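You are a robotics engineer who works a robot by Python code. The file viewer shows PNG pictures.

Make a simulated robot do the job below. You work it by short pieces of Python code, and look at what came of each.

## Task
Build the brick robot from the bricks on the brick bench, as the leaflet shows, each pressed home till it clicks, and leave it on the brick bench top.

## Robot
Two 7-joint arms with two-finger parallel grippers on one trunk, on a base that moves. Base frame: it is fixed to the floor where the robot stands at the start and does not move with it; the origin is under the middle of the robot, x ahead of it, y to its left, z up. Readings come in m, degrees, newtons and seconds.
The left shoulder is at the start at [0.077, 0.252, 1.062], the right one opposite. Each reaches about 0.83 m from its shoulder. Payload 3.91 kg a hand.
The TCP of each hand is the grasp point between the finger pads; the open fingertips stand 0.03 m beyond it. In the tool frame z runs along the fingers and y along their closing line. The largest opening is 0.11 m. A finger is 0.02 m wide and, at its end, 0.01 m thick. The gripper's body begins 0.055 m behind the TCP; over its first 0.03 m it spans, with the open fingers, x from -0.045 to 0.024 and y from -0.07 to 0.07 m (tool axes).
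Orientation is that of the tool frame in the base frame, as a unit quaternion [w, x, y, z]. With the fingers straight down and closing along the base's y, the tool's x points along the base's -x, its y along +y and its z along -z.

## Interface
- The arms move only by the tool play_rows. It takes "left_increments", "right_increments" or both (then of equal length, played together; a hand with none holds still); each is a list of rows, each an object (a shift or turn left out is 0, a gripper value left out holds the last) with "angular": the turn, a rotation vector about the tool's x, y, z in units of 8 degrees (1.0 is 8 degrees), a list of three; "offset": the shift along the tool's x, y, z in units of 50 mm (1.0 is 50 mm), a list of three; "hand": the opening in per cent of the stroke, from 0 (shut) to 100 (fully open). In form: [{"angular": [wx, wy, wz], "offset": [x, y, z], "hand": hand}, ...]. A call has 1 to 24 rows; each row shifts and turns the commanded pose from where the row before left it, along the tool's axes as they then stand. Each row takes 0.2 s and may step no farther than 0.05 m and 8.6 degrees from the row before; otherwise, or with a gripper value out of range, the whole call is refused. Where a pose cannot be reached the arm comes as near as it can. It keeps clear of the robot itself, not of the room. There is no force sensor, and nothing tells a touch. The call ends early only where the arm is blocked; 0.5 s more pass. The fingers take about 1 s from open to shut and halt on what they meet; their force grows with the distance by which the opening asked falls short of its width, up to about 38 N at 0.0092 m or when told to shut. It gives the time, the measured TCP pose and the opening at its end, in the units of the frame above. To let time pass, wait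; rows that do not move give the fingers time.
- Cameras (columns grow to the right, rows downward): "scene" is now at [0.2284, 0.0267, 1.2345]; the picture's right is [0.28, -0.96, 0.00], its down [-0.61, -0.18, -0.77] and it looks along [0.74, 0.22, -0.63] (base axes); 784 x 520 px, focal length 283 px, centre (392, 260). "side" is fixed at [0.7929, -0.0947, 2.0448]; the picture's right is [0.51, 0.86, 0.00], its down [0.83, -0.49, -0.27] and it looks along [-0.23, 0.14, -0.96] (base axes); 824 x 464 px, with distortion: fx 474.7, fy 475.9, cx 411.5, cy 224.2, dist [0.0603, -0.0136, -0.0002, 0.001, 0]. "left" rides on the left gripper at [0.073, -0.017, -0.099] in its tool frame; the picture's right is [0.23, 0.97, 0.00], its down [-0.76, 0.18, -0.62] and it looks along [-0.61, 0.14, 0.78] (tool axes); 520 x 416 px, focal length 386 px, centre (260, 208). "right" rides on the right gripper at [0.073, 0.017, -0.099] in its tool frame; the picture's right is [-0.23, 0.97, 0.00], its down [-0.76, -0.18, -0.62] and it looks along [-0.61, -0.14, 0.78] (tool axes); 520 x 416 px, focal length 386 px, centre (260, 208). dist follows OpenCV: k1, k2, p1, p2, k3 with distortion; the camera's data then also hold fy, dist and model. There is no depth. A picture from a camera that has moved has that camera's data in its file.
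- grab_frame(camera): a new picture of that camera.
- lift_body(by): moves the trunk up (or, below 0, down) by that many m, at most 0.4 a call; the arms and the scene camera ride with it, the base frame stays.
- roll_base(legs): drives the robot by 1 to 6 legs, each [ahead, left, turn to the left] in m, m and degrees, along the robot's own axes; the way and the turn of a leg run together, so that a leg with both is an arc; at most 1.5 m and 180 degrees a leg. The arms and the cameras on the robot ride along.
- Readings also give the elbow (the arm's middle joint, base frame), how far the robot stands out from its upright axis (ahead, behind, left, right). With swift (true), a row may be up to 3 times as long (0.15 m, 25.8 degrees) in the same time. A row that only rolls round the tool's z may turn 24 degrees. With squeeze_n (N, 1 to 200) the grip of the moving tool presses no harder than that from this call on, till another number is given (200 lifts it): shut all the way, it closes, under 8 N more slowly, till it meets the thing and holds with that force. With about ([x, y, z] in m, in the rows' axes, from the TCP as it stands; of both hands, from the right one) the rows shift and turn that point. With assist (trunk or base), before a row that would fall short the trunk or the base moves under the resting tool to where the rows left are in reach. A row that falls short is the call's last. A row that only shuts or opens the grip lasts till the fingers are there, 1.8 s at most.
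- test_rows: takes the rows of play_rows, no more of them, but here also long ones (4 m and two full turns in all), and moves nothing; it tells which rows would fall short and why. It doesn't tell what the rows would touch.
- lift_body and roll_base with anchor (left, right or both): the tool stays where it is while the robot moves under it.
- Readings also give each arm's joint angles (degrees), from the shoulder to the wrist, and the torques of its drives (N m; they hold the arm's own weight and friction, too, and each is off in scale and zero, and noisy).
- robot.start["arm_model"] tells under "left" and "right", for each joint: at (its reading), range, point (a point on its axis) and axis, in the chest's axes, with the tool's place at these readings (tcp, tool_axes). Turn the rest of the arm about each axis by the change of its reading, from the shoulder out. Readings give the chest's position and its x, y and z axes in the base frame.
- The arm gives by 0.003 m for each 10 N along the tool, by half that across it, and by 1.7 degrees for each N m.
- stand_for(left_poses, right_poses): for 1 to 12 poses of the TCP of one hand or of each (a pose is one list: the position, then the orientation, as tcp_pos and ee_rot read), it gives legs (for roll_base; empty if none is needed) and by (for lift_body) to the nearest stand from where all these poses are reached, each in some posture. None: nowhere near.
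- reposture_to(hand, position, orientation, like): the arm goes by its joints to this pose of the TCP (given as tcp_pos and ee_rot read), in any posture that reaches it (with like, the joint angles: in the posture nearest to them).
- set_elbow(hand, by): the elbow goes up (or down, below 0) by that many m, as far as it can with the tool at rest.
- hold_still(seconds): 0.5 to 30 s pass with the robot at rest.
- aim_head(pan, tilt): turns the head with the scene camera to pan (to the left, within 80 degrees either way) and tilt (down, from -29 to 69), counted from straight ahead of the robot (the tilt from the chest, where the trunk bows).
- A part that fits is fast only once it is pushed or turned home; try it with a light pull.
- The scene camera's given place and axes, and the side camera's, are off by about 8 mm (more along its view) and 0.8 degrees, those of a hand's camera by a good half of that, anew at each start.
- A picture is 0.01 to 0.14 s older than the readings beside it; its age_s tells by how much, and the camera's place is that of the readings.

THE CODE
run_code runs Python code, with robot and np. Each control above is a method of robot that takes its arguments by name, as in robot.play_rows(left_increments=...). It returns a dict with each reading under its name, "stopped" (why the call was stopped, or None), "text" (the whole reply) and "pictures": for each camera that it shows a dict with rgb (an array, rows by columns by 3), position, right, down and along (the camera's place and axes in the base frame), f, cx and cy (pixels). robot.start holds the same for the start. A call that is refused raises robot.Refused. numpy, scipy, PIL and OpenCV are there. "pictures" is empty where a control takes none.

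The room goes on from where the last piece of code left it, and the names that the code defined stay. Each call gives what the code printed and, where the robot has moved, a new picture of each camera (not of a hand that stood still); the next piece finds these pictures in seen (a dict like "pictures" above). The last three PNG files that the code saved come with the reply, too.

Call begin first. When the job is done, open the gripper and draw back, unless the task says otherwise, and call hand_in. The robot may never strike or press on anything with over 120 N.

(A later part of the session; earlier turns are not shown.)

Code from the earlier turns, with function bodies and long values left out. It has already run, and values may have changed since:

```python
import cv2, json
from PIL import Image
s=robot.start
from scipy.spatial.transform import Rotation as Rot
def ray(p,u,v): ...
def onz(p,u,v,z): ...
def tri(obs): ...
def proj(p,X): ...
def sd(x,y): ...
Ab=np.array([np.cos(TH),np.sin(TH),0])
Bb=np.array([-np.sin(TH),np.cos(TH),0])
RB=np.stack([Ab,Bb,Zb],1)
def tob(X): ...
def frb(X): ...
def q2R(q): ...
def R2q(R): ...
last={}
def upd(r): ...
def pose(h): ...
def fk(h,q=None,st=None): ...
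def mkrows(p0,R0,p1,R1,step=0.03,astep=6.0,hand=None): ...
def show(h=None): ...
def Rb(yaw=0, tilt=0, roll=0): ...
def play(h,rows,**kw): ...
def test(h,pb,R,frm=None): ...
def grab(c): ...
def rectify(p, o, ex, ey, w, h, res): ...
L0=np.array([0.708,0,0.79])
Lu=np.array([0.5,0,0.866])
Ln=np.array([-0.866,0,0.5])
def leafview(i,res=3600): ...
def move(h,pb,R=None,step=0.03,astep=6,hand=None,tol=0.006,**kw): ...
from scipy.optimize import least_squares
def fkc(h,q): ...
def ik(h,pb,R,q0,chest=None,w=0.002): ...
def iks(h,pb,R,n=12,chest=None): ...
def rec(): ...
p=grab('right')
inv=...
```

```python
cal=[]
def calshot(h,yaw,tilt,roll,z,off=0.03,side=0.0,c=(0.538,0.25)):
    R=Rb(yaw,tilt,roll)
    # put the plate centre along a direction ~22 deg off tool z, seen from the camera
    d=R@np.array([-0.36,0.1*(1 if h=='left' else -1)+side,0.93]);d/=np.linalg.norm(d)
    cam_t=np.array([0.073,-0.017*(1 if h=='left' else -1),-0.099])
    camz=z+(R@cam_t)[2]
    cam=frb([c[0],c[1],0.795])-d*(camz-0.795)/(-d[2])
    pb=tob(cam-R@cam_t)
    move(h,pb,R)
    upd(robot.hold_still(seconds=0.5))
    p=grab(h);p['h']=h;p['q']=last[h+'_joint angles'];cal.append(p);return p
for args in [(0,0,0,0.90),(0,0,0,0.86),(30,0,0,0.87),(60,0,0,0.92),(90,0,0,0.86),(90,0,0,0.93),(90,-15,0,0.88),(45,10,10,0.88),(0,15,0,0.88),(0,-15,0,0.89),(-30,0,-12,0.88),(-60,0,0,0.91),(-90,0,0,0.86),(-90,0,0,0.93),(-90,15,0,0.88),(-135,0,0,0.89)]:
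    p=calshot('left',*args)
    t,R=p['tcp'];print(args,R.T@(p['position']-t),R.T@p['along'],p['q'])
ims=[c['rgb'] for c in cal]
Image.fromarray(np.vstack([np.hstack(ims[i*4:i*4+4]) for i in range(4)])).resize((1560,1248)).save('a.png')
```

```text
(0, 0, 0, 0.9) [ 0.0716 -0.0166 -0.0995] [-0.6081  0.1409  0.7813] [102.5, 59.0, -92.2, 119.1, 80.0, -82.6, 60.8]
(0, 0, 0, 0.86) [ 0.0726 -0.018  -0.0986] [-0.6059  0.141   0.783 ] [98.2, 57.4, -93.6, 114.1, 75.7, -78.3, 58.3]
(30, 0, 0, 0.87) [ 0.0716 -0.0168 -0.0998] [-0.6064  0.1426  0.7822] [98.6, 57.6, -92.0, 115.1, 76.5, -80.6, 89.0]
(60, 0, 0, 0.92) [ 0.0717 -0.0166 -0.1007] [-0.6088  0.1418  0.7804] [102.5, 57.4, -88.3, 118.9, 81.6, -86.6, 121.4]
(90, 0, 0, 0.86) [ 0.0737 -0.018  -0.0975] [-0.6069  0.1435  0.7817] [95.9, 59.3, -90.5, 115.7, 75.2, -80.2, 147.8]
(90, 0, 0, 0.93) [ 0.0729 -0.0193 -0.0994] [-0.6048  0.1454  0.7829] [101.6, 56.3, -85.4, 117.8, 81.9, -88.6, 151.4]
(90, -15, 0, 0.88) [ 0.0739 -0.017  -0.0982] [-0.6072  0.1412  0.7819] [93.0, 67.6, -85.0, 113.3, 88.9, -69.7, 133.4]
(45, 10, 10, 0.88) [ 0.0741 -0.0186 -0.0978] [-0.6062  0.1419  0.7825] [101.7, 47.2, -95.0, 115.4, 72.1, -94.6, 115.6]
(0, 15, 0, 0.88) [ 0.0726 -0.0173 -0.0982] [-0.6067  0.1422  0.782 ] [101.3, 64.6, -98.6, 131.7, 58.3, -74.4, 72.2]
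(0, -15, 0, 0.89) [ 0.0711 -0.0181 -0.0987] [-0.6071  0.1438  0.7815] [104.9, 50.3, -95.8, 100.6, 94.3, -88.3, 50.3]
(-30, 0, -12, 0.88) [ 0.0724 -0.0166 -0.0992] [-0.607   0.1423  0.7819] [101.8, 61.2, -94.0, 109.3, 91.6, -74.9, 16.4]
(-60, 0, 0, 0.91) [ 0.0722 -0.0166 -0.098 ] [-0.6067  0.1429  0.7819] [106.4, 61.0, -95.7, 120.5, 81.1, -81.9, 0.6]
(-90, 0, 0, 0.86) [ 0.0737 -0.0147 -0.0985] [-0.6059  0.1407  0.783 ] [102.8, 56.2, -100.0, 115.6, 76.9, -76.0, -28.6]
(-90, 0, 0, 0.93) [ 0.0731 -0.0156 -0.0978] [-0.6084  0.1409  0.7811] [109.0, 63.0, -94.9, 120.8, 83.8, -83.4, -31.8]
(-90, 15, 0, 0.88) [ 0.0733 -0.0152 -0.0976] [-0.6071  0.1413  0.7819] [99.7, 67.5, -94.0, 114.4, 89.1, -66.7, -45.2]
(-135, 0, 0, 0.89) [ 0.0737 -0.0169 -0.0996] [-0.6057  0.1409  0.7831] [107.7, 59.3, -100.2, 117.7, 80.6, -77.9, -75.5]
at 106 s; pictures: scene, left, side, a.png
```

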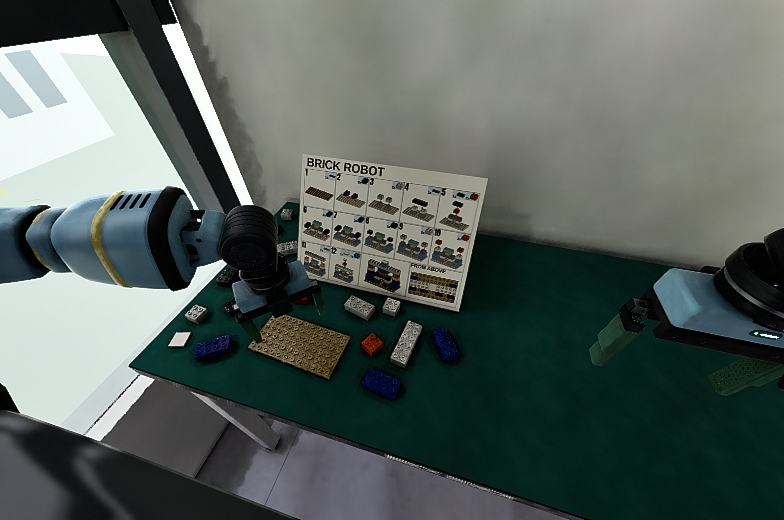

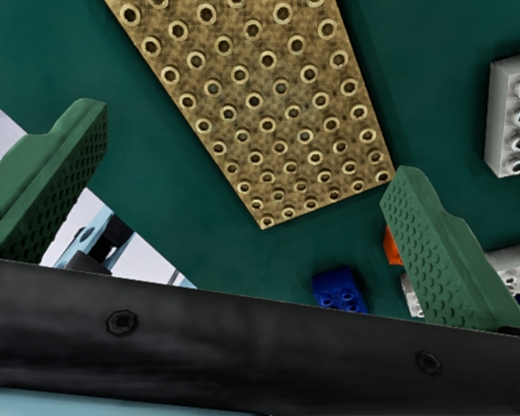

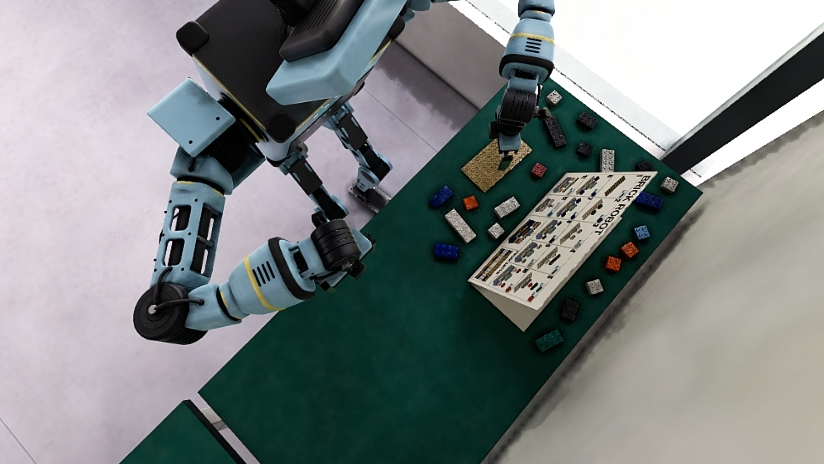

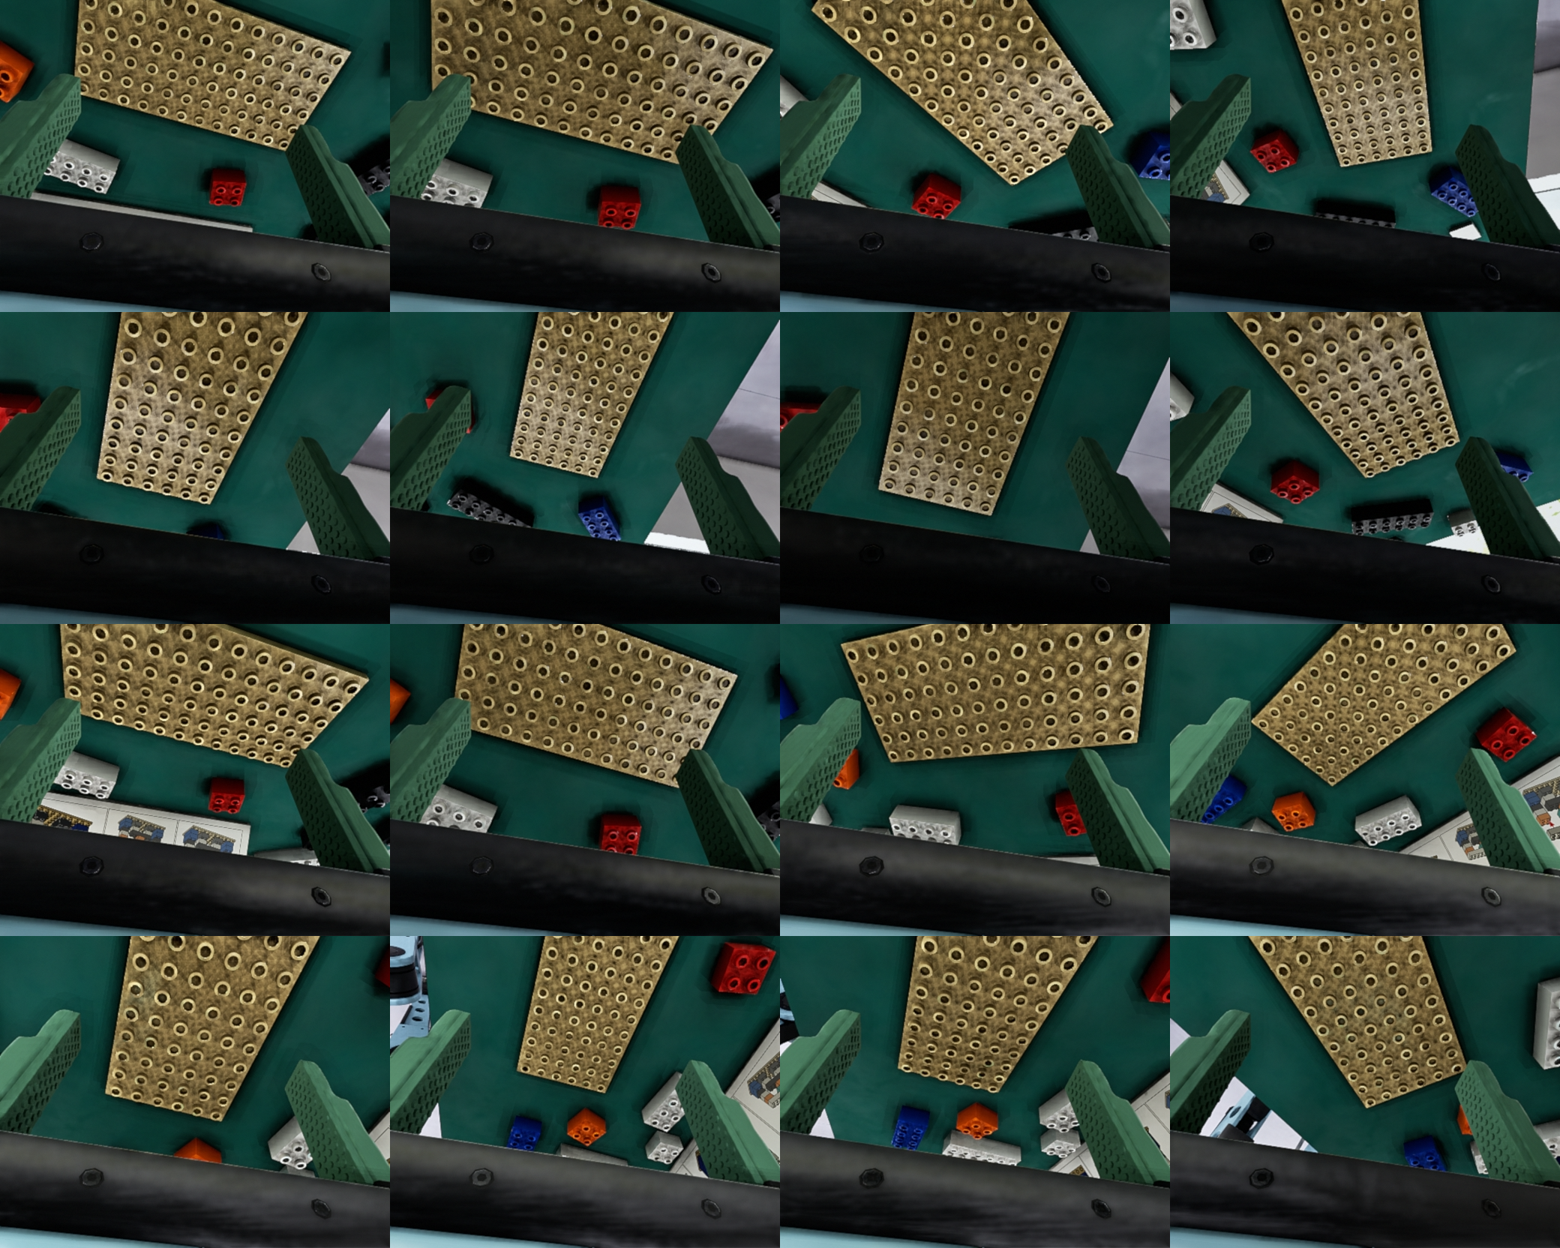

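```python
move('left',[0.52,0.25,0.92],Rb(-90))
def topview(p,ca,cb,z,wa,wb,res=4000):
    # picture: up = +a, right = -b
    o=frb([ca+wa/2,cb+wb/2,z])
    return rectify(p,o,-Bb,-Ab,wb,wa,res)
ims=[topview(cal[i],0.538,0.25,0.797,0.13,0.22,3500) for i in (0,1,4,12)]
Image.fromarray(np.vstack([np.hstack(ims[:2]),np.hstack(ims[2:])])).save('a.png')
```

```text
at 108 s; pictures: scene, left, side, a.png
```

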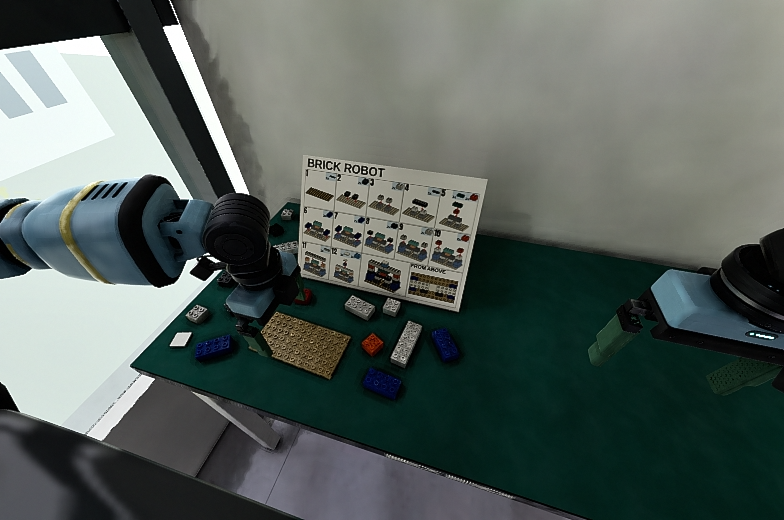

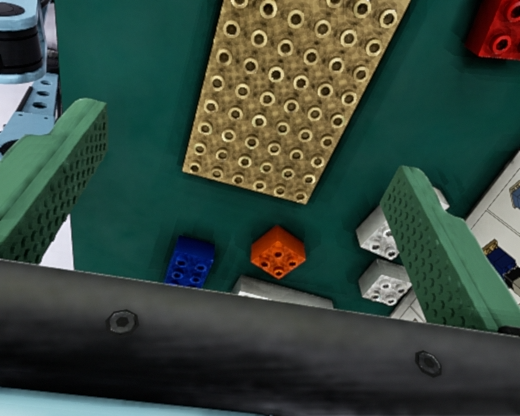

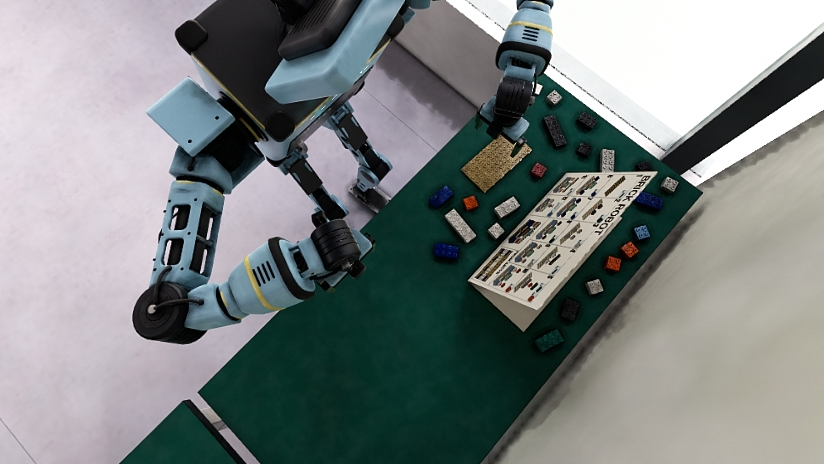

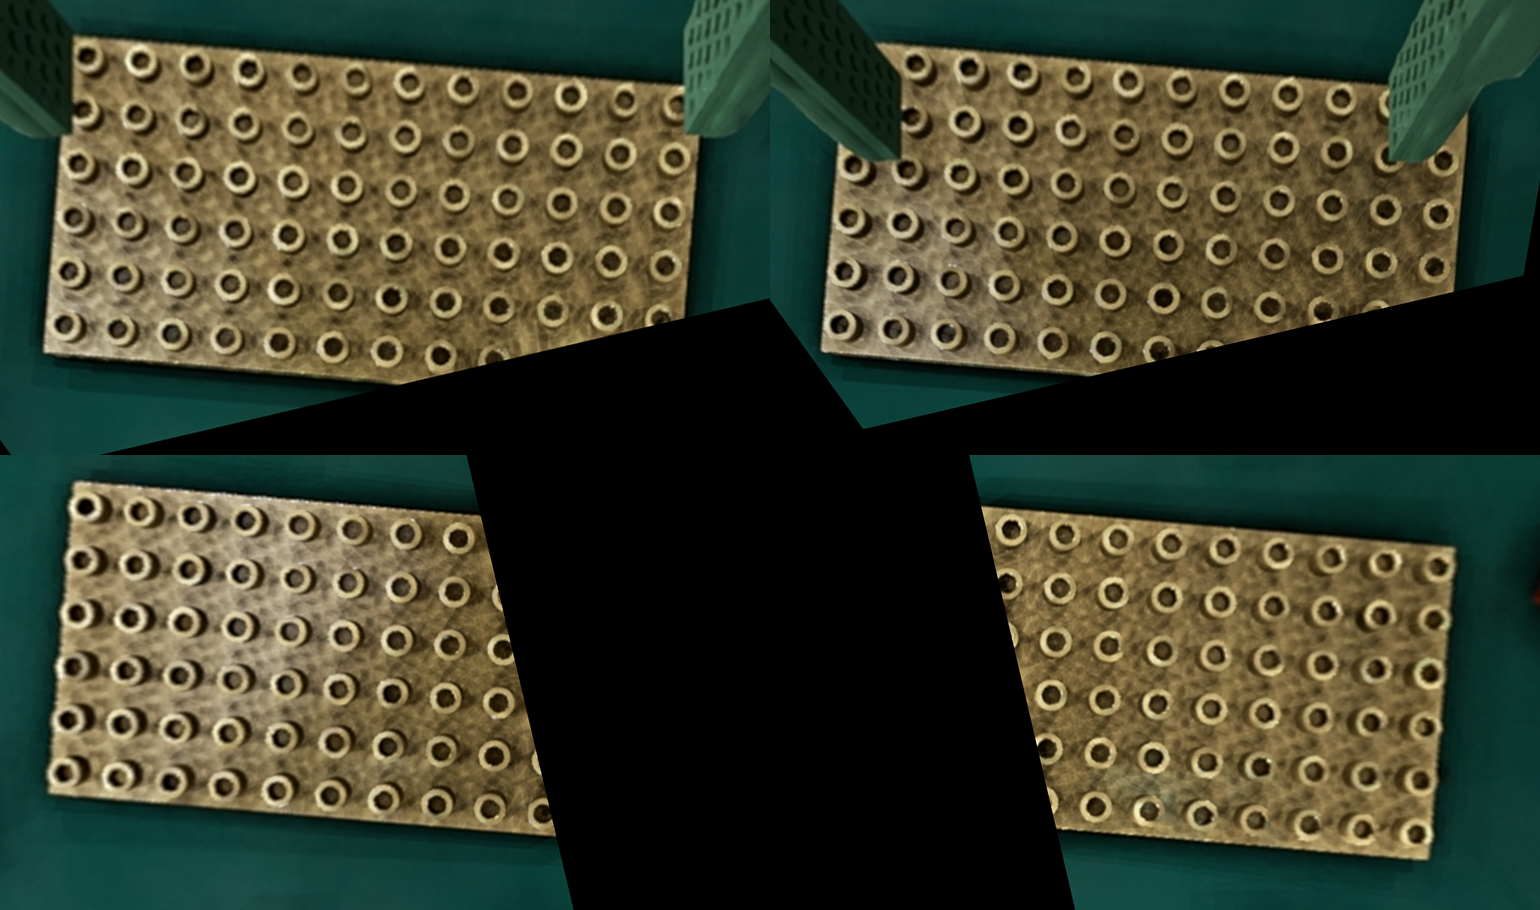

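```python
def ringk(res,ri=0.0029,ro=0.0046):
    n=int(0.0062*res);y,x=np.mgrid[-n:n+1,-n:n+1];r=np.hypot(x,y)/res;sg=0.0003
    S=lambda v:1/(1+np.exp(-v/sg*2))
    k=S(r-ri)*S(ro-r)+0.35*S(r-ro)
    return k.astype(np.float32),(r<0.0060).astype(np.float32)
def subpix(c,y,x):
    d=lambda a,b,c_:0.5*(a-c_)/(a-2*b+c_) if (a-2*b+c_)<0 else 0
    return x+d(c[y,x-1],c[y,x],c[y,x+1]),y+d(c[y-1,x],c[y,x],c[y+1,x])
def rings(p,ca,cb,z,wa,wb,res=4000,thr=0.55,chan=None):
    im=topview(p,ca,cb,z,wa,wb,res)
    g=im.astype(np.float32).mean(2) if chan is None else im[...,chan].astype(np.float32)
    valid=topview(dict(p,rgb=np.full_like(p['rgb'],255)),ca,cb,z,wa,wb,res)[...,0]>250
    k,m=ringk(res);n=k.shape[0]//2
    c=cv2.matchTemplate(g,k,cv2.TM_CCOEFF_NORMED,mask=m);c[~np.isfinite(c)]=0
    v=cv2.erode(valid.astype(np.uint8),np.ones((2*n+1,2*n+1)))[n:-n,n:-n]>0
    c[~v]=0
    mx=cv2.dilate(c,np.ones((31,31)))
    out=[]
    for y,x in zip(*np.where((c==mx)&(c>thr))):
        if 0<y<c.shape[0]-1 and 0<x<c.shape[1]-1 and v[y-1:y+2,x-1:x+2].all():
            xs,ys=subpix(c,y,x)
            out.append([ca+wa/2-(ys+n+.5)/res,cb+wb/2-(xs+n+.5)/res,z,c[y,x]])
    return np.array(out).reshape(-1,4)
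def grid(par):  # a,b,z,yaw,pitch -> (6,12,3) bench coords; row 0 front, col 0 left
    a,b,z,yaw,pt=par;ca,sa=np.cos(np.radians(yaw)),np.sin(np.radians(yaw))
    rr,cc=np.mgrid[0:6,0:12];u=(rr-2.5)*pt;v=-(cc-5.5)*pt
    return np.stack([a+ca*u-sa*v,b+sa*u+ca*v,z+0*u],-1)
def assoc(p,G,par,maxd=0.005):
    d=rings(p,par[0],par[1],par[2],0.15,0.24)
    D=np.linalg.norm(d[:,None,:2]-G[None,:,:2],axis=2);j=D.argmin(1);ok=D.min(1)<maxd
    return j[ok],proj(p,frb(d[ok,:3]))
par0=[0.5435,0.2545,0.797,-4.6,0.0154]
G=grid(par0).reshape(-1,3)
obs=[assoc(p,G,par0,0.006) for p in cal];print([len(o[0]) for o in obs])
def camR(p):
    M=np.stack([p['right'],p['down'],p['along']],1);U,_,V=np.linalg.svd(M);return U@V
def corr(p,x,f=None):
    R=camR(p);R2=R@Rot.from_rotvec(x[3:6]).as_matrix()
    q=dict(p);q.update(position=p['position']+R@x[:3],right=R2[:,0],down=R2[:,1],along=R2[:,2])
    if f:q['f']=f
    return q
def resid(x):
    G=frb(grid(x[6:11]).reshape(-1,3))
    return np.concatenate([(proj(corr(p,x),G[j])-uv).ravel() for p,(j,uv) in zip(cal,obs)])
o=least_squares(resid,np.r_[np.zeros(6),par0],loss='soft_l1',x_scale=[.001]*3+[.005]*3+[.001]*3+[.3,.0001])
print(o.x[:3]*1000,np.degrees(o.x[3:6]),o.x[6:],o.x[10]*1000,np.sqrt(np.mean(o.fun**2)))
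G=frb(grid(o.x[6:11]).reshape(-1,3))
for p,(j,uv) in zip(cal,obs):
    e=proj(corr(p,o.x),G[j])-uv;print(e.mean(0).round(2),e.std(0).round(2))
```

```text
[65, 58, 52, 54, 49, 55, 52, 54, 63, 62, 62, 57, 45, 51, 49, 48]
[ 0.4084 -1.3106 -5.7321] [-0.1174  0.6152 -0.7721] [ 0.5415  0.256   0.7887 -3.8129  0.0164] 16.392357847035896 0.9127555742257356
[-0.57 -0.9 ] [0.24 0.24]
[ 1.29 -0.23] [0.3  0.12]
[-0.96 -1.81] [0.23 0.13]
[-1.48 -1.05] [0.16 0.12]
[-0.5   0.22] [0.29 0.25]
[0.34 0.37] [0.18 0.16]
[0.28 0.27] [0.13 0.14]
[0.16 1.44] [0.19 0.22]
[-0.02  0.87] [0.17 0.17]
[-0.14  0.04] [0.2  0.13]
[2.12 0.18] [0.55 0.23]
[-0.01 -0.26] [0.2  0.18]
[-0.75  0.05] [0.61 0.33]
[0.3  0.67] [0.15 0.24]
[-1.2  -0.56] [0.24 0.25]
[1.8  0.21] [0.38 0.24]
at 108 s; pictures: none, as the robot has not moved
```

```python
def pnp(p,Gw,uv):
    f=lambda x:(proj(corr(p,x),Gw)-uv).ravel()
    o=least_squares(f,np.zeros(6),loss='soft_l1',f_scale=0.3,x_scale=[.001]*3+[.005]*3)
    return corr(p,o.x),np.sqrt(np.mean(o.fun**2))
def handeye(src,pitch=None,verbose=True):
    # poses relative to unit-pitch grid
    P0=[0.5415,0.256,0.79,-3.8,0.016];Gw=frb(grid(P0).reshape(-1,3));c0=frb(P0[:3])
    cams=[pnp(p,Gw[j],uv) for p,(j,uv) in zip(cal,obs)]
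    def f(x):
        sc=x[12] if pitch is None else pitch/0.016
        Rw=Rot.from_rotvec(x[9:12]*[0,0,1]).as_matrix();out=[]
        for p,(c,_) in zip(cal,cams):
            t,R=(p['position'],camR(p)) if src=='cam' else p['tcp']
            tc=c0+x[6:9]+Rw@(c['position']-c0)*sc;Rc=Rw@camR(c)
            Rm=R@Rot.from_rotvec(x[3:6]).as_matrix();tm=t+R@x[:3]
            # compare at a point 0.15 along view (tight direction) plus orientation
            out.append(np.r_[(tc+Rc[:,2]*.13-tm-Rm[:,2]*.13)*1000,np.degrees(Rot.from_matrix(Rc@Rm.T).as_rotvec())*4])
        return np.concatenate(out)
    x0=np.zeros(13);x0[12]=1
    if src=='tcp':
        t,R=cal[0]['tcp'];x0[:3]=R.T@(cal[0]['position']-t);x0[3:6]=Rot.from_matrix(R.T@camR(cal[0])).as_rotvec()
    o=least_squares(f,x0,x_scale=0.001)
    E=o.fun.reshape(-1,6)/[1,1,1,4,4,4]
    print(src,pitch,'t',o.x[:3]*1000,'plate',tob(c0+o.x[6:9]),'yaw',-3.8+np.degrees(o.x[11]),'pitch',o.x[12]*16,'sd',E.std(0))
    if verbose: print(np.c_[E,[c[1] for c in cams]].round(2))
    return o.x
handeye('cam');handeye('tcp');handeye('cam',0.016,False);handeye('tcp',0.016,False);
```

```text
cam None t [ 1.2449 -2.6888 -1.9473] plate [0.5415 0.2558 0.7894] yaw -4.636390691051036 pitch 16.067339228591912 sd [0.4473 0.4628 0.5695 0.0878 0.0642 0.0542]
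[[-0.39 -0.56  0.21 -0.03  0.05 -0.04  0.09]
 [-0.45  0.45  0.48 -0.11 -0.03  0.    0.09]
 [ 0.01 -0.89 -0.25 -0.11 -0.04  0.02  0.11]
 [ 1.04 -0.14 -1.23 -0.08  0.1  -0.04  0.08]
 [ 0.24  0.37  0.21 -0.01  0.03 -0.03  0.08]
 [-0.45 -0.34 -0.05  0.07  0.03 -0.09  0.08]
 [-0.13  0.21  0.24 -0.19  0.03  0.03  0.08]
 [ 0.2   0.5   0.54  0.13  0.05  0.09  0.09]
 [ 0.31  0.18  0.65 -0.08  0.02  0.    0.09]
 [-0.16  0.18  0.67 -0.21  0.03 -0.08  0.1 ]
 [ 0.42  0.8  -0.81  0.01  0.09 -0.01  0.08]
 [-0.19  0.3   0.27 -0.06  0.03 -0.04  0.09]
 [-0.37 -0.54 -0.62 -0.19 -0.11  0.07  0.09]
 [ 0.04  0.2   0.42 -0.07 -0.11  0.07  0.09]
 [-0.76 -0.07  0.14 -0.08  0.03 -0.04  0.1 ]
 [ 0.64 -0.66 -0.86 -0.12 -0.11  0.08  0.09]]
tcp None t [ 76.2013 -16.2536 -99.0519] plate [0.5404 0.2559 0.7913] yaw -4.678312011920323 pitch 15.961808808532135 sd [0.3629 0.5835 0.6286 0.076  0.0728 0.0532]
[[ 0.16  0.03  1.03 -0.09 -0.07 -0.05  0.09]
 [-0.82 -0.76  0.47 -0.17  0.03 -0.05  0.09]
 [-0.16  0.23  0.99 -0.07  0.06 -0.04  0.11]
 [ 0.14  1.59  0.82  0.06  0.1  -0.11  0.08]
 [ 0.18  0.02 -0.72 -0.01  0.08  0.04  0.08]
 [ 0.33  0.22  0.31 -0.08  0.11  0.05  0.08]
 [-0.66 -1.01  0.08 -0.16  0.01 -0.    0.08]
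 [-0.08 -0.53 -0.74  0.1   0.15  0.01  0.09]
 [ 0.36  0.07  0.45 -0.1   0.02  0.02  0.09]
 [ 0.6  -0.45  0.31 -0.12  0.01  0.02  0.1 ]
 [ 0.12  0.53 -0.27 -0.02  0.09  0.04  0.08]
 [-0.25 -0.14 -0.56 -0.08  0.04  0.07  0.09]
 [ 0.25  0.53 -0.72 -0.11 -0.07 -0.05  0.09]
 [ 0.23  0.12 -0.57 -0.17 -0.11 -0.02  0.09]
 [-0.14 -0.33 -0.83 -0.12  0.09 -0.05  0.1 ]
 [-0.26 -0.11 -0.03 -0.   -0.06  0.1   0.09]]
cam 0.016 t [ 1.2521 -2.9232 -1.1042] plate [0.5415 0.2557 0.7894] yaw -4.635949442687578 pitch 16.0 sd [0.452  0.4526 0.5826 0.0878 0.0642 0.0542]
tcp 0.016 t [ 76.3894 -16.3019 -99.5079] plate [0.5404 0.256  0.7912] yaw -4.6784186523541855 pitch 16.0 sd [0.3617 0.5758 0.6388 0.076  0.0728 0.0532]
at 108 s; pictures: none, as the robot has not moved
```

```python
P0=s['pictures']['scene']
for uv in [(706,207),(775,243),(738,207)]: print(tob(onz(P0,*uv,0.785)))
move('left',[0.50,0.25,1.0],Rb(0))
print(test('right',[0.42,-0.45,0.98],Rb(115,45))['text'])
print(ik('right',[0.42,-0.45,0.98],Rb(115,45),np.array(last['right_joint angles'])))
```

```text
[ 1.0467 -1.0593  0.785 ]
[ 0.8476 -1.0752  0.785 ]
[ 1.0467 -1.1633  0.785 ]
every row is in reach
(array([  61.0503,   94.687 ,  -50.82  ,  106.655 ,  133.7296,  -88.4949, -107.6587]), np.float64(2.8765106994324973e-05), np.float64(26.50505335940207), array([[ 0.1665, -0.208 ,  1.1712],
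       [ 0.1666, -0.278 ,  1.1712],
       [ 0.1616, -0.3775,  1.1777],
       [ 0.1792, -0.6116,  1.1861],
       [ 0.2792, -0.6187,  1.1631],
       [ 0.4768, -0.5717,  1.1144],
       [ 0.4603, -0.5364,  1.0755],
       [ 0.42  , -0.45  ,  0.98  ]]))
at 112 s; pictures: scene, left, side
```

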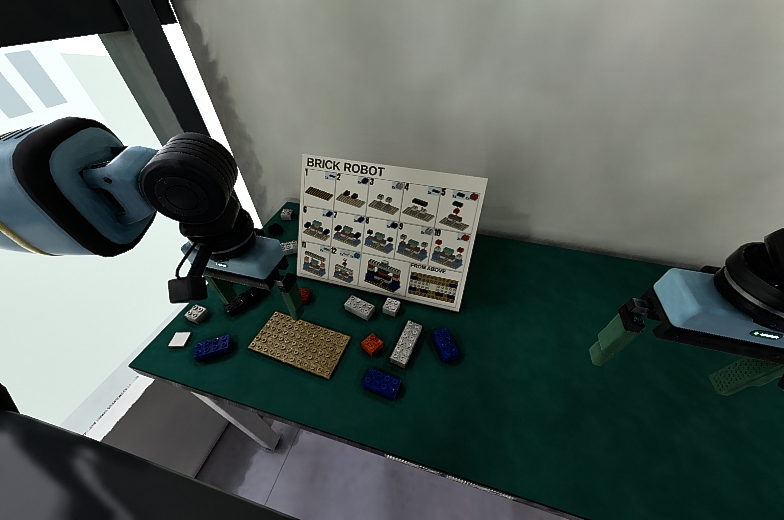

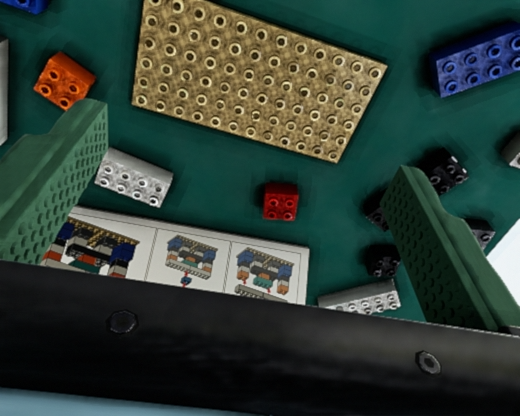

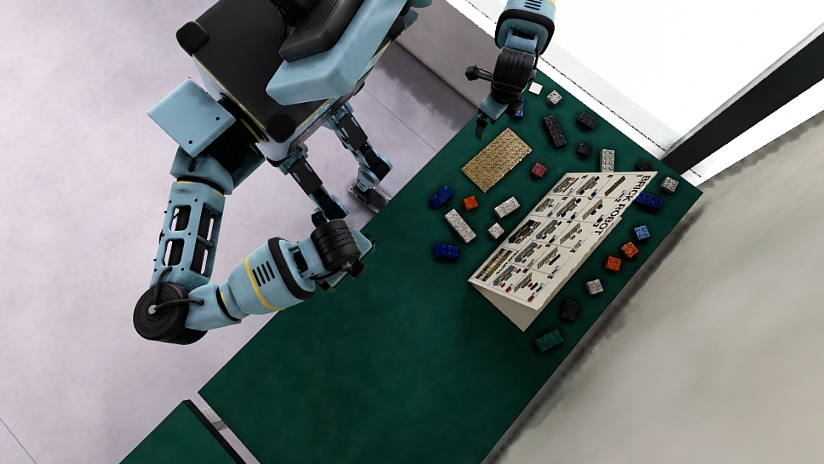

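```python
move('right',[0.42,-0.45,0.98],Rb(115,45));show('right')
p=grab('right');im=p['rgb'].copy()
# draw reference lines in the plane b=-0.16 (hip side): a=0.2,0.3,0.4 ; z=0.6..1.0
for a in (0.1,0.2,0.3,0.4):
    uv=proj(p,frb(np.array([[a,-0.12,0.5],[a,-0.12,1.0]]))).astype(int);cv2.line(im,tuple(uv[0].tolist()),tuple(uv[1].tolist()),(255,0,0),1)
for z in (0.6,0.7,0.8,0.9):
    uv=proj(p,frb(np.array([[0.0,-0.12,z],[0.4,-0.12,z]]))).astype(int);cv2.line(im,tuple(uv[0].tolist()),tuple(uv[1].tolist()),(255,255,0),1)
Image.fromarray(im[::-1,::-1]).resize((1040,832),Image.LANCZOS).save('a.png')
```

```text
right tcp(b) [ 0.4194 -0.4508  0.98  ] z [-0.299  0.644 -0.704] x [ 0.3   -0.637 -0.71 ] open 0.1098 q [94.4, 93.6, -82.0, 106.2, 132.0, -90.9, -106.4] elb [ 0.178 -0.612  1.17 ]
chest [ 0.1481 -0.026   1.1792] t 116.4 stopped None
at 116 s; pictures: scene, right, side, a.png
```

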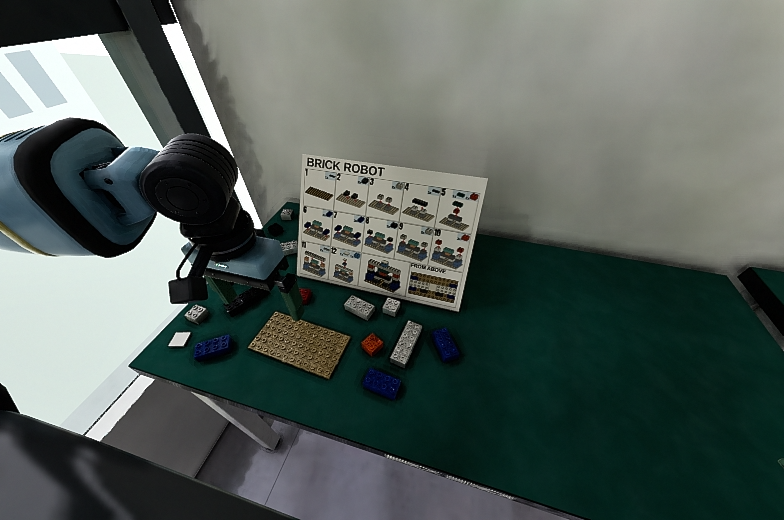

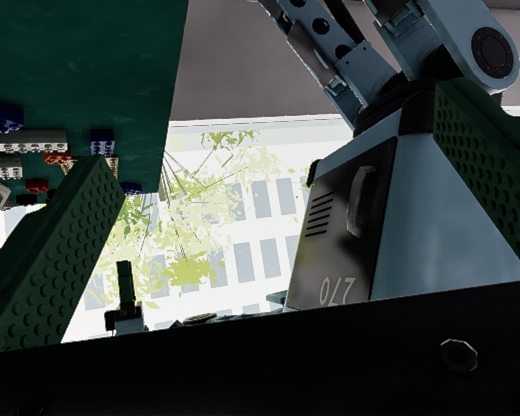

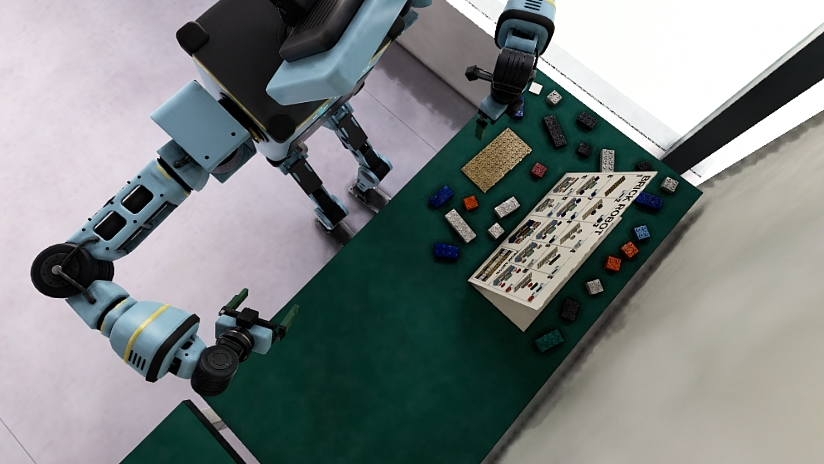

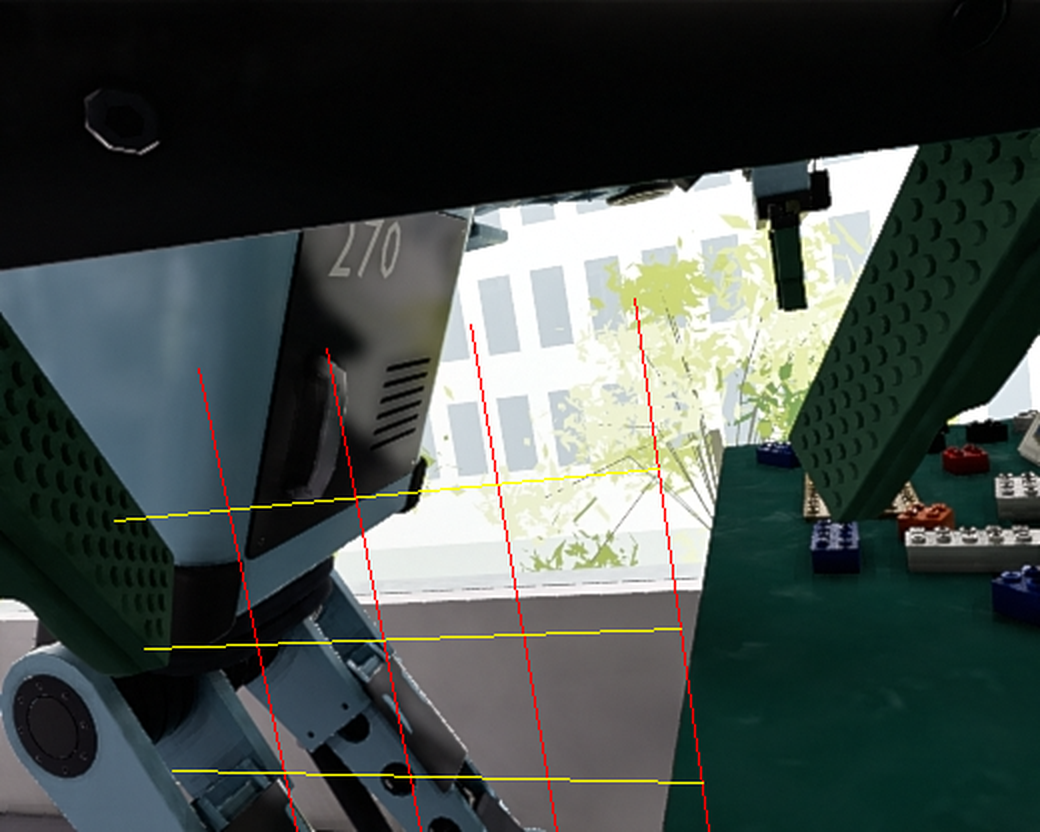

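```python
def base_b():
    x,y,hd=last['robot x, y, heading'];return tob([x,y,0])[:2],hd-16.5
def goto_base(a,b,hd=0):
    (a0,b0),h0=base_b();c,s_=np.cos(np.radians(h0)),np.sin(np.radians(h0))
    da,db=a-a0,b-b0
    legs=[[float(c*da+s_*db),float(-s_*da+c*db),0.0]]
    if abs(hd-h0)>1: legs.append([0,0,float(hd-h0)])
    r=upd(robot.roll_base(legs=legs));print('base',base_b(),r['stopped']);return r
move('right',[0.50,-0.35,1.0],Rb(60,20))
move('left',[0.46,0.28,1.02],Rb(0))
goto_base(0.24,-0.2);show()
phi=np.radians(30);bh=np.array([0,1.,0])
zt=np.cos(phi)*bh-np.sin(phi)*Lu;xt=np.sin(phi)*bh+np.cos(phi)*Lu
Rleaf=RB@np.stack([xt,np.cross(zt,xt),zt],1)
gl=L0+Lu*0.115-Ln*0.002;gl[1]=-0.053;print(gl)
for b in (-0.15,-0.053,-0.3,-0.58):
    g=gl.copy();g[1]=b;q,e,m,pts=ik('right',g,Rleaf,np.array(last['right_joint angles']));print(b,q.round(),e,m,pts[3],pts[5])
```

```text
base (array([ 0.2424, -0.2042]), 0.10000000000000142) None
left tcp(b) [0.5839 0.1041 1.021 ] z [ 0.002 -0.    -1.   ] x [-1.    -0.011 -0.002] open 0.1101 q [117.9, 73.1, -88.3, 135.0, 95.6, -93.6, 62.3] elb [0.412 0.362 1.189]
right tcp(b) [ 0.6309 -0.5248  0.9997] z [ 0.17   0.295 -0.94 ] x [-0.465 -0.817 -0.341] open 0.1098 q [98.9, 83.2, -74.8, 129.1, 94.6, -72.8, -14.9] elb [ 0.363 -0.781  1.169]
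chest [ 0.2732 -0.2031  1.1836] t 122.4 stopped None
[ 0.7672 -0.053   0.8886]
-0.15 [ 76.  13. -60.  63. 112. -67. 135.] 2.135684669564196e-05 35.55765217340334 [ 0.5689 -0.5001  0.9922] [ 0.8148 -0.3146  0.9707]
-0.053 [ 80.  -2. -63.  48. 111. -63. 133.] 2.628552771446917e-05 20.99565169627303 [ 0.5803 -0.4146  1.0093] [ 0.8148 -0.2176  0.9707]
-0.3 [ 72.  29. -54.  69. 117. -77. 129.] 1.719728873508635e-05 37.60556403209716 [ 0.5361 -0.5953  0.994 ] [ 0.8147 -0.4646  0.9708]
-0.58 [  82.   42.  -59.   33.  127. -108.   98.] 0.00012553113627844804 6.941166755630363 [ 0.5309 -0.6556  1.0535] [ 0.8147 -0.7446  0.9708]
at 122 s; pictures: scene, right, left, side
```

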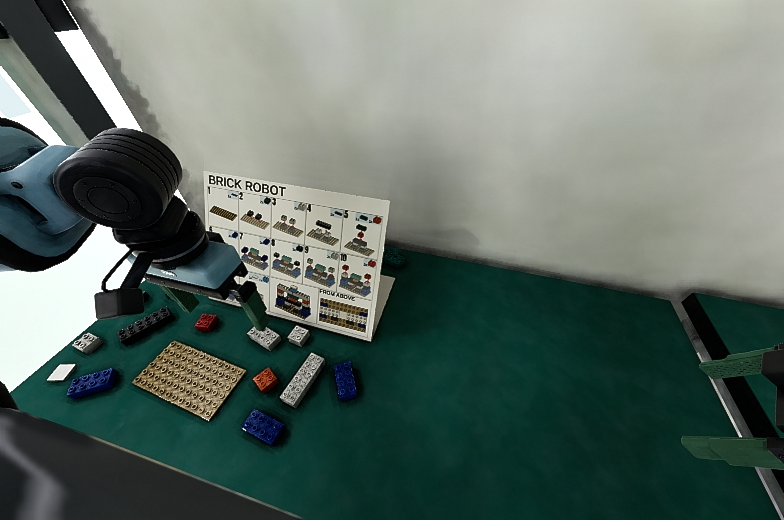

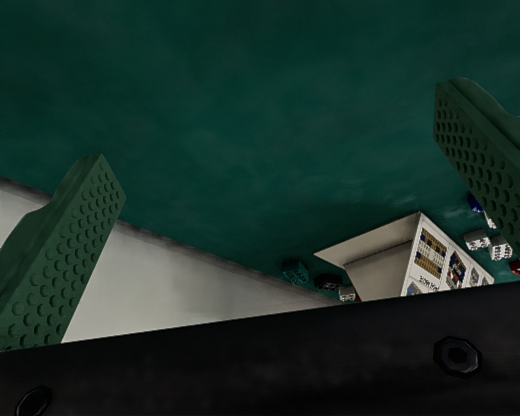

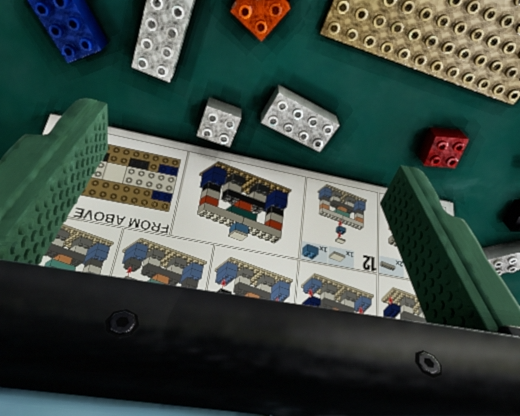

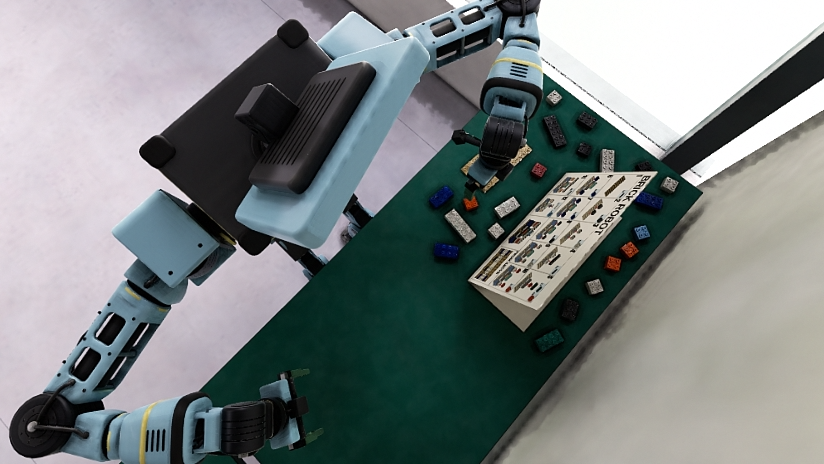

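```python
print(test('right',[0.74,-0.3,0.98],Rleaf)['text'])
move('right',[0.74,-0.3,0.98],Rleaf,hand=50);show('right')
g=gl.copy();g[1]=-0.125
move('right',g,Rleaf);show('right')
p=grab('right');im=p['rgb'].copy()
for su in np.arange(0,0.3,0.02):
    X=L0+Lu*su;X[1]=-0.065;u,v=proj(p,frb(X))[0];cv2.circle(im,(int(u),int(v)),1,(255,0,0),-1)
Image.fromarray(im).resize((1040,832),Image.LANCZOS).save('a.png')
```

```text
every row is in reach
right tcp(b) [ 0.7407 -0.2979  0.98  ] z [-0.251  0.865 -0.435] x [0.431 0.503 0.749] open 0.0551 q [95.9, 42.5, -84.3, 86.4, 142.1, -62.0, 130.5] elb [ 0.547 -0.653  1.101]
chest [ 0.2749 -0.2001  1.1837] t 129.2 stopped None
right tcp(b) [ 0.7665 -0.1247  0.8888] z [-0.249  0.866 -0.433] x [0.435 0.5   0.749] open 0.0551 q [89.7, 13.2, -86.7, 61.0, 138.3, -54.6, 126.6] elb [ 0.6   -0.496  1.049]
chest [ 0.2729 -0.2021  1.1838] t 131.1 stopped None
at 131 s; pictures: scene, right, side, a.png
```

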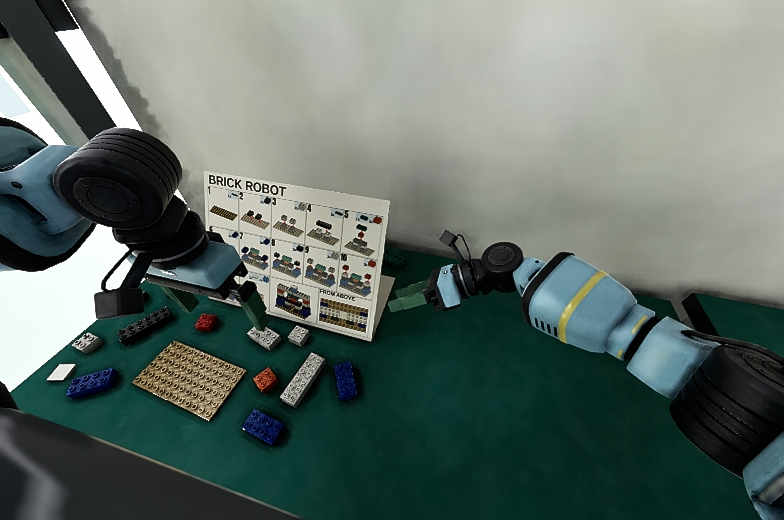

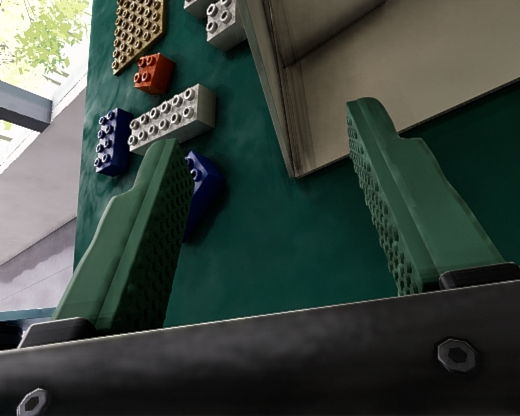

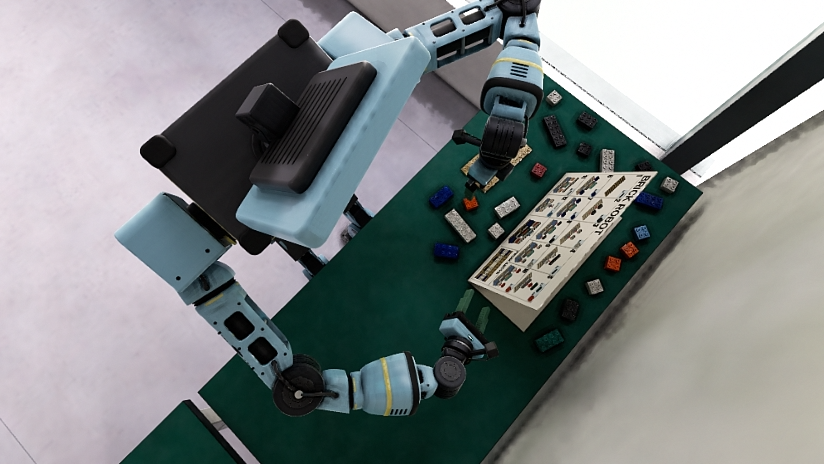

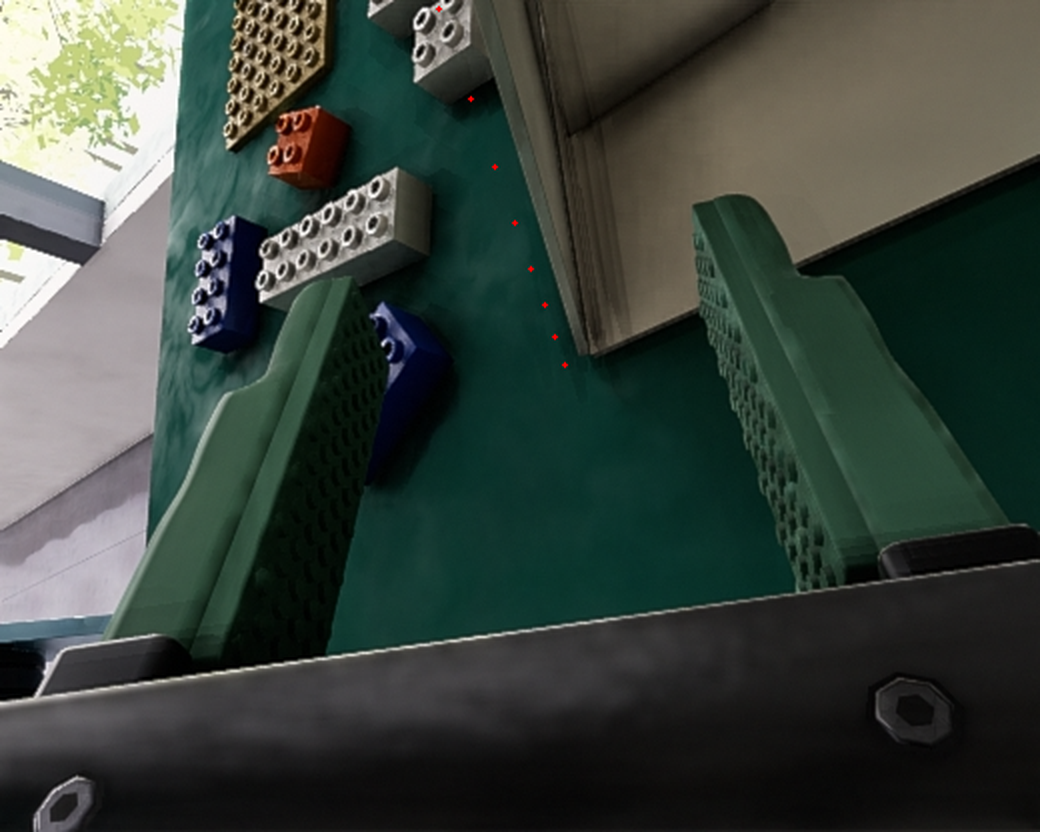

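```python
move('right',gl,Rleaf,step=0.015,hand=35);show('right')
p=grab('right')
Image.fromarray(p['rgb']).resize((1040,832),Image.LANCZOS).save('a.png')
```

```text
right tcp(b) [ 0.7674 -0.0564  0.8892] z [-0.25   0.865 -0.436] x [0.436 0.502 0.747] open 0.0379 q [90.0, 1.1, -86.9, 48.8, 138.4, -54.5, 126.2] elb [ 0.602 -0.428  1.048]
chest [ 0.2735 -0.2021  1.1841] t 132.4 stopped None
at 132 s; pictures: scene, right, side, a.png
```

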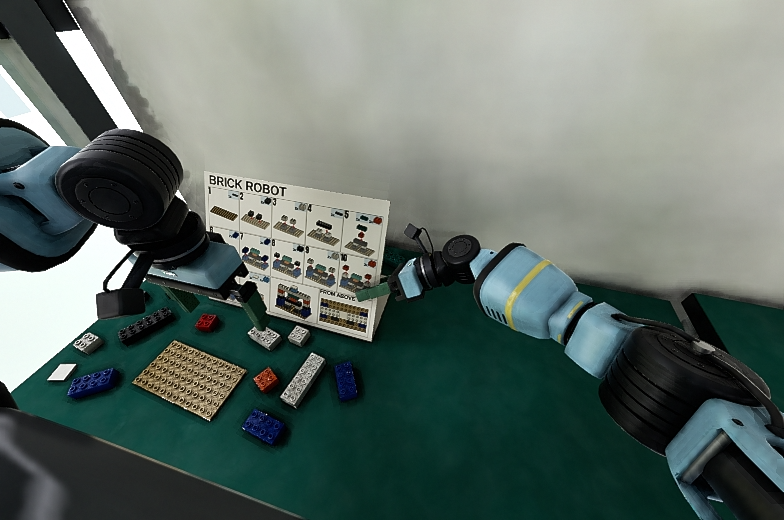

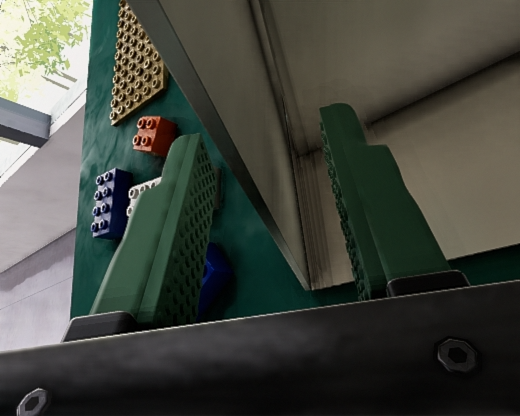

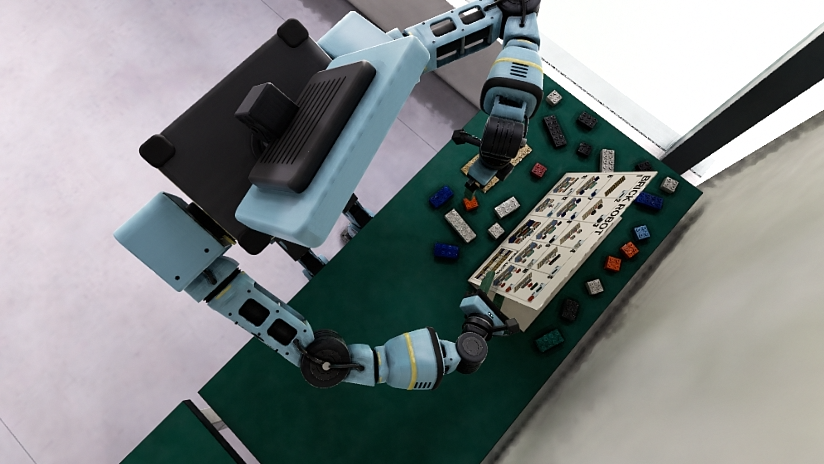

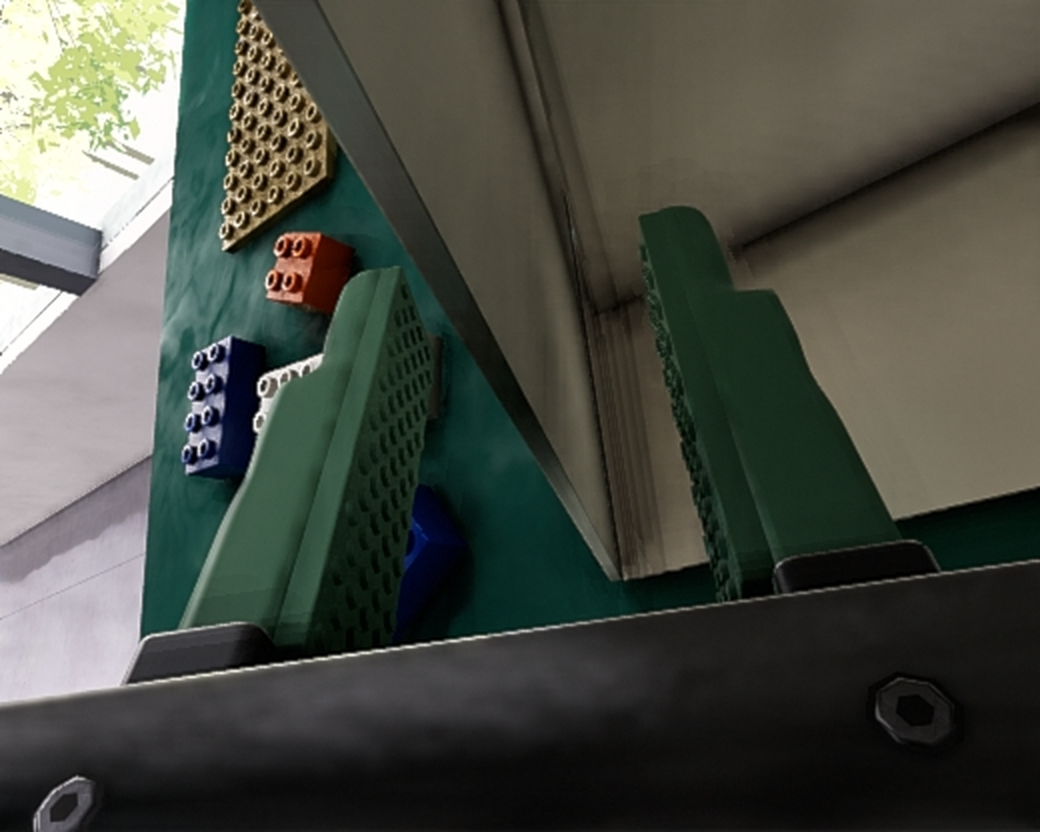

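```python
t,R=pose('right')
def onplane(p,u,v,n,X0):
    o,d=ray(p,u,v);return o+d*((X0-o)@n)/(d@n)
f=[R.T@(onplane(p,u/2,v/2,R[:,2],t+R[:,2]*0.03)-t) for u,v in [(400,268),(641,214)]];print(f)
for u,v in [(285,0),(370,160),(465,330),(545,460),(615,575)]:
    X=onplane(p,u/2,v/2,Bb,frb([0,-0.065,0]));print(R.T@(X-t),tob(X))
```

```text
[array([ 0.0153, -0.0195,  0.03  ]), array([0.0157, 0.0249, 0.03  ])]
[ 0.0698  0.0026 -0.0505] [ 0.8127 -0.065   0.9621]
[ 0.0584  0.0023 -0.0439] [ 0.8058 -0.065   0.9508]
[ 0.0355  0.0021 -0.0306] [ 0.7923 -0.065   0.928 ]
[-0.0034  0.0027 -0.008 ] [ 0.7703 -0.065   0.8887]
[-0.1015  0.0043  0.049 ] [ 0.7146 -0.065   0.7899]
at 132 s; pictures: none, as the robot has not moved
```

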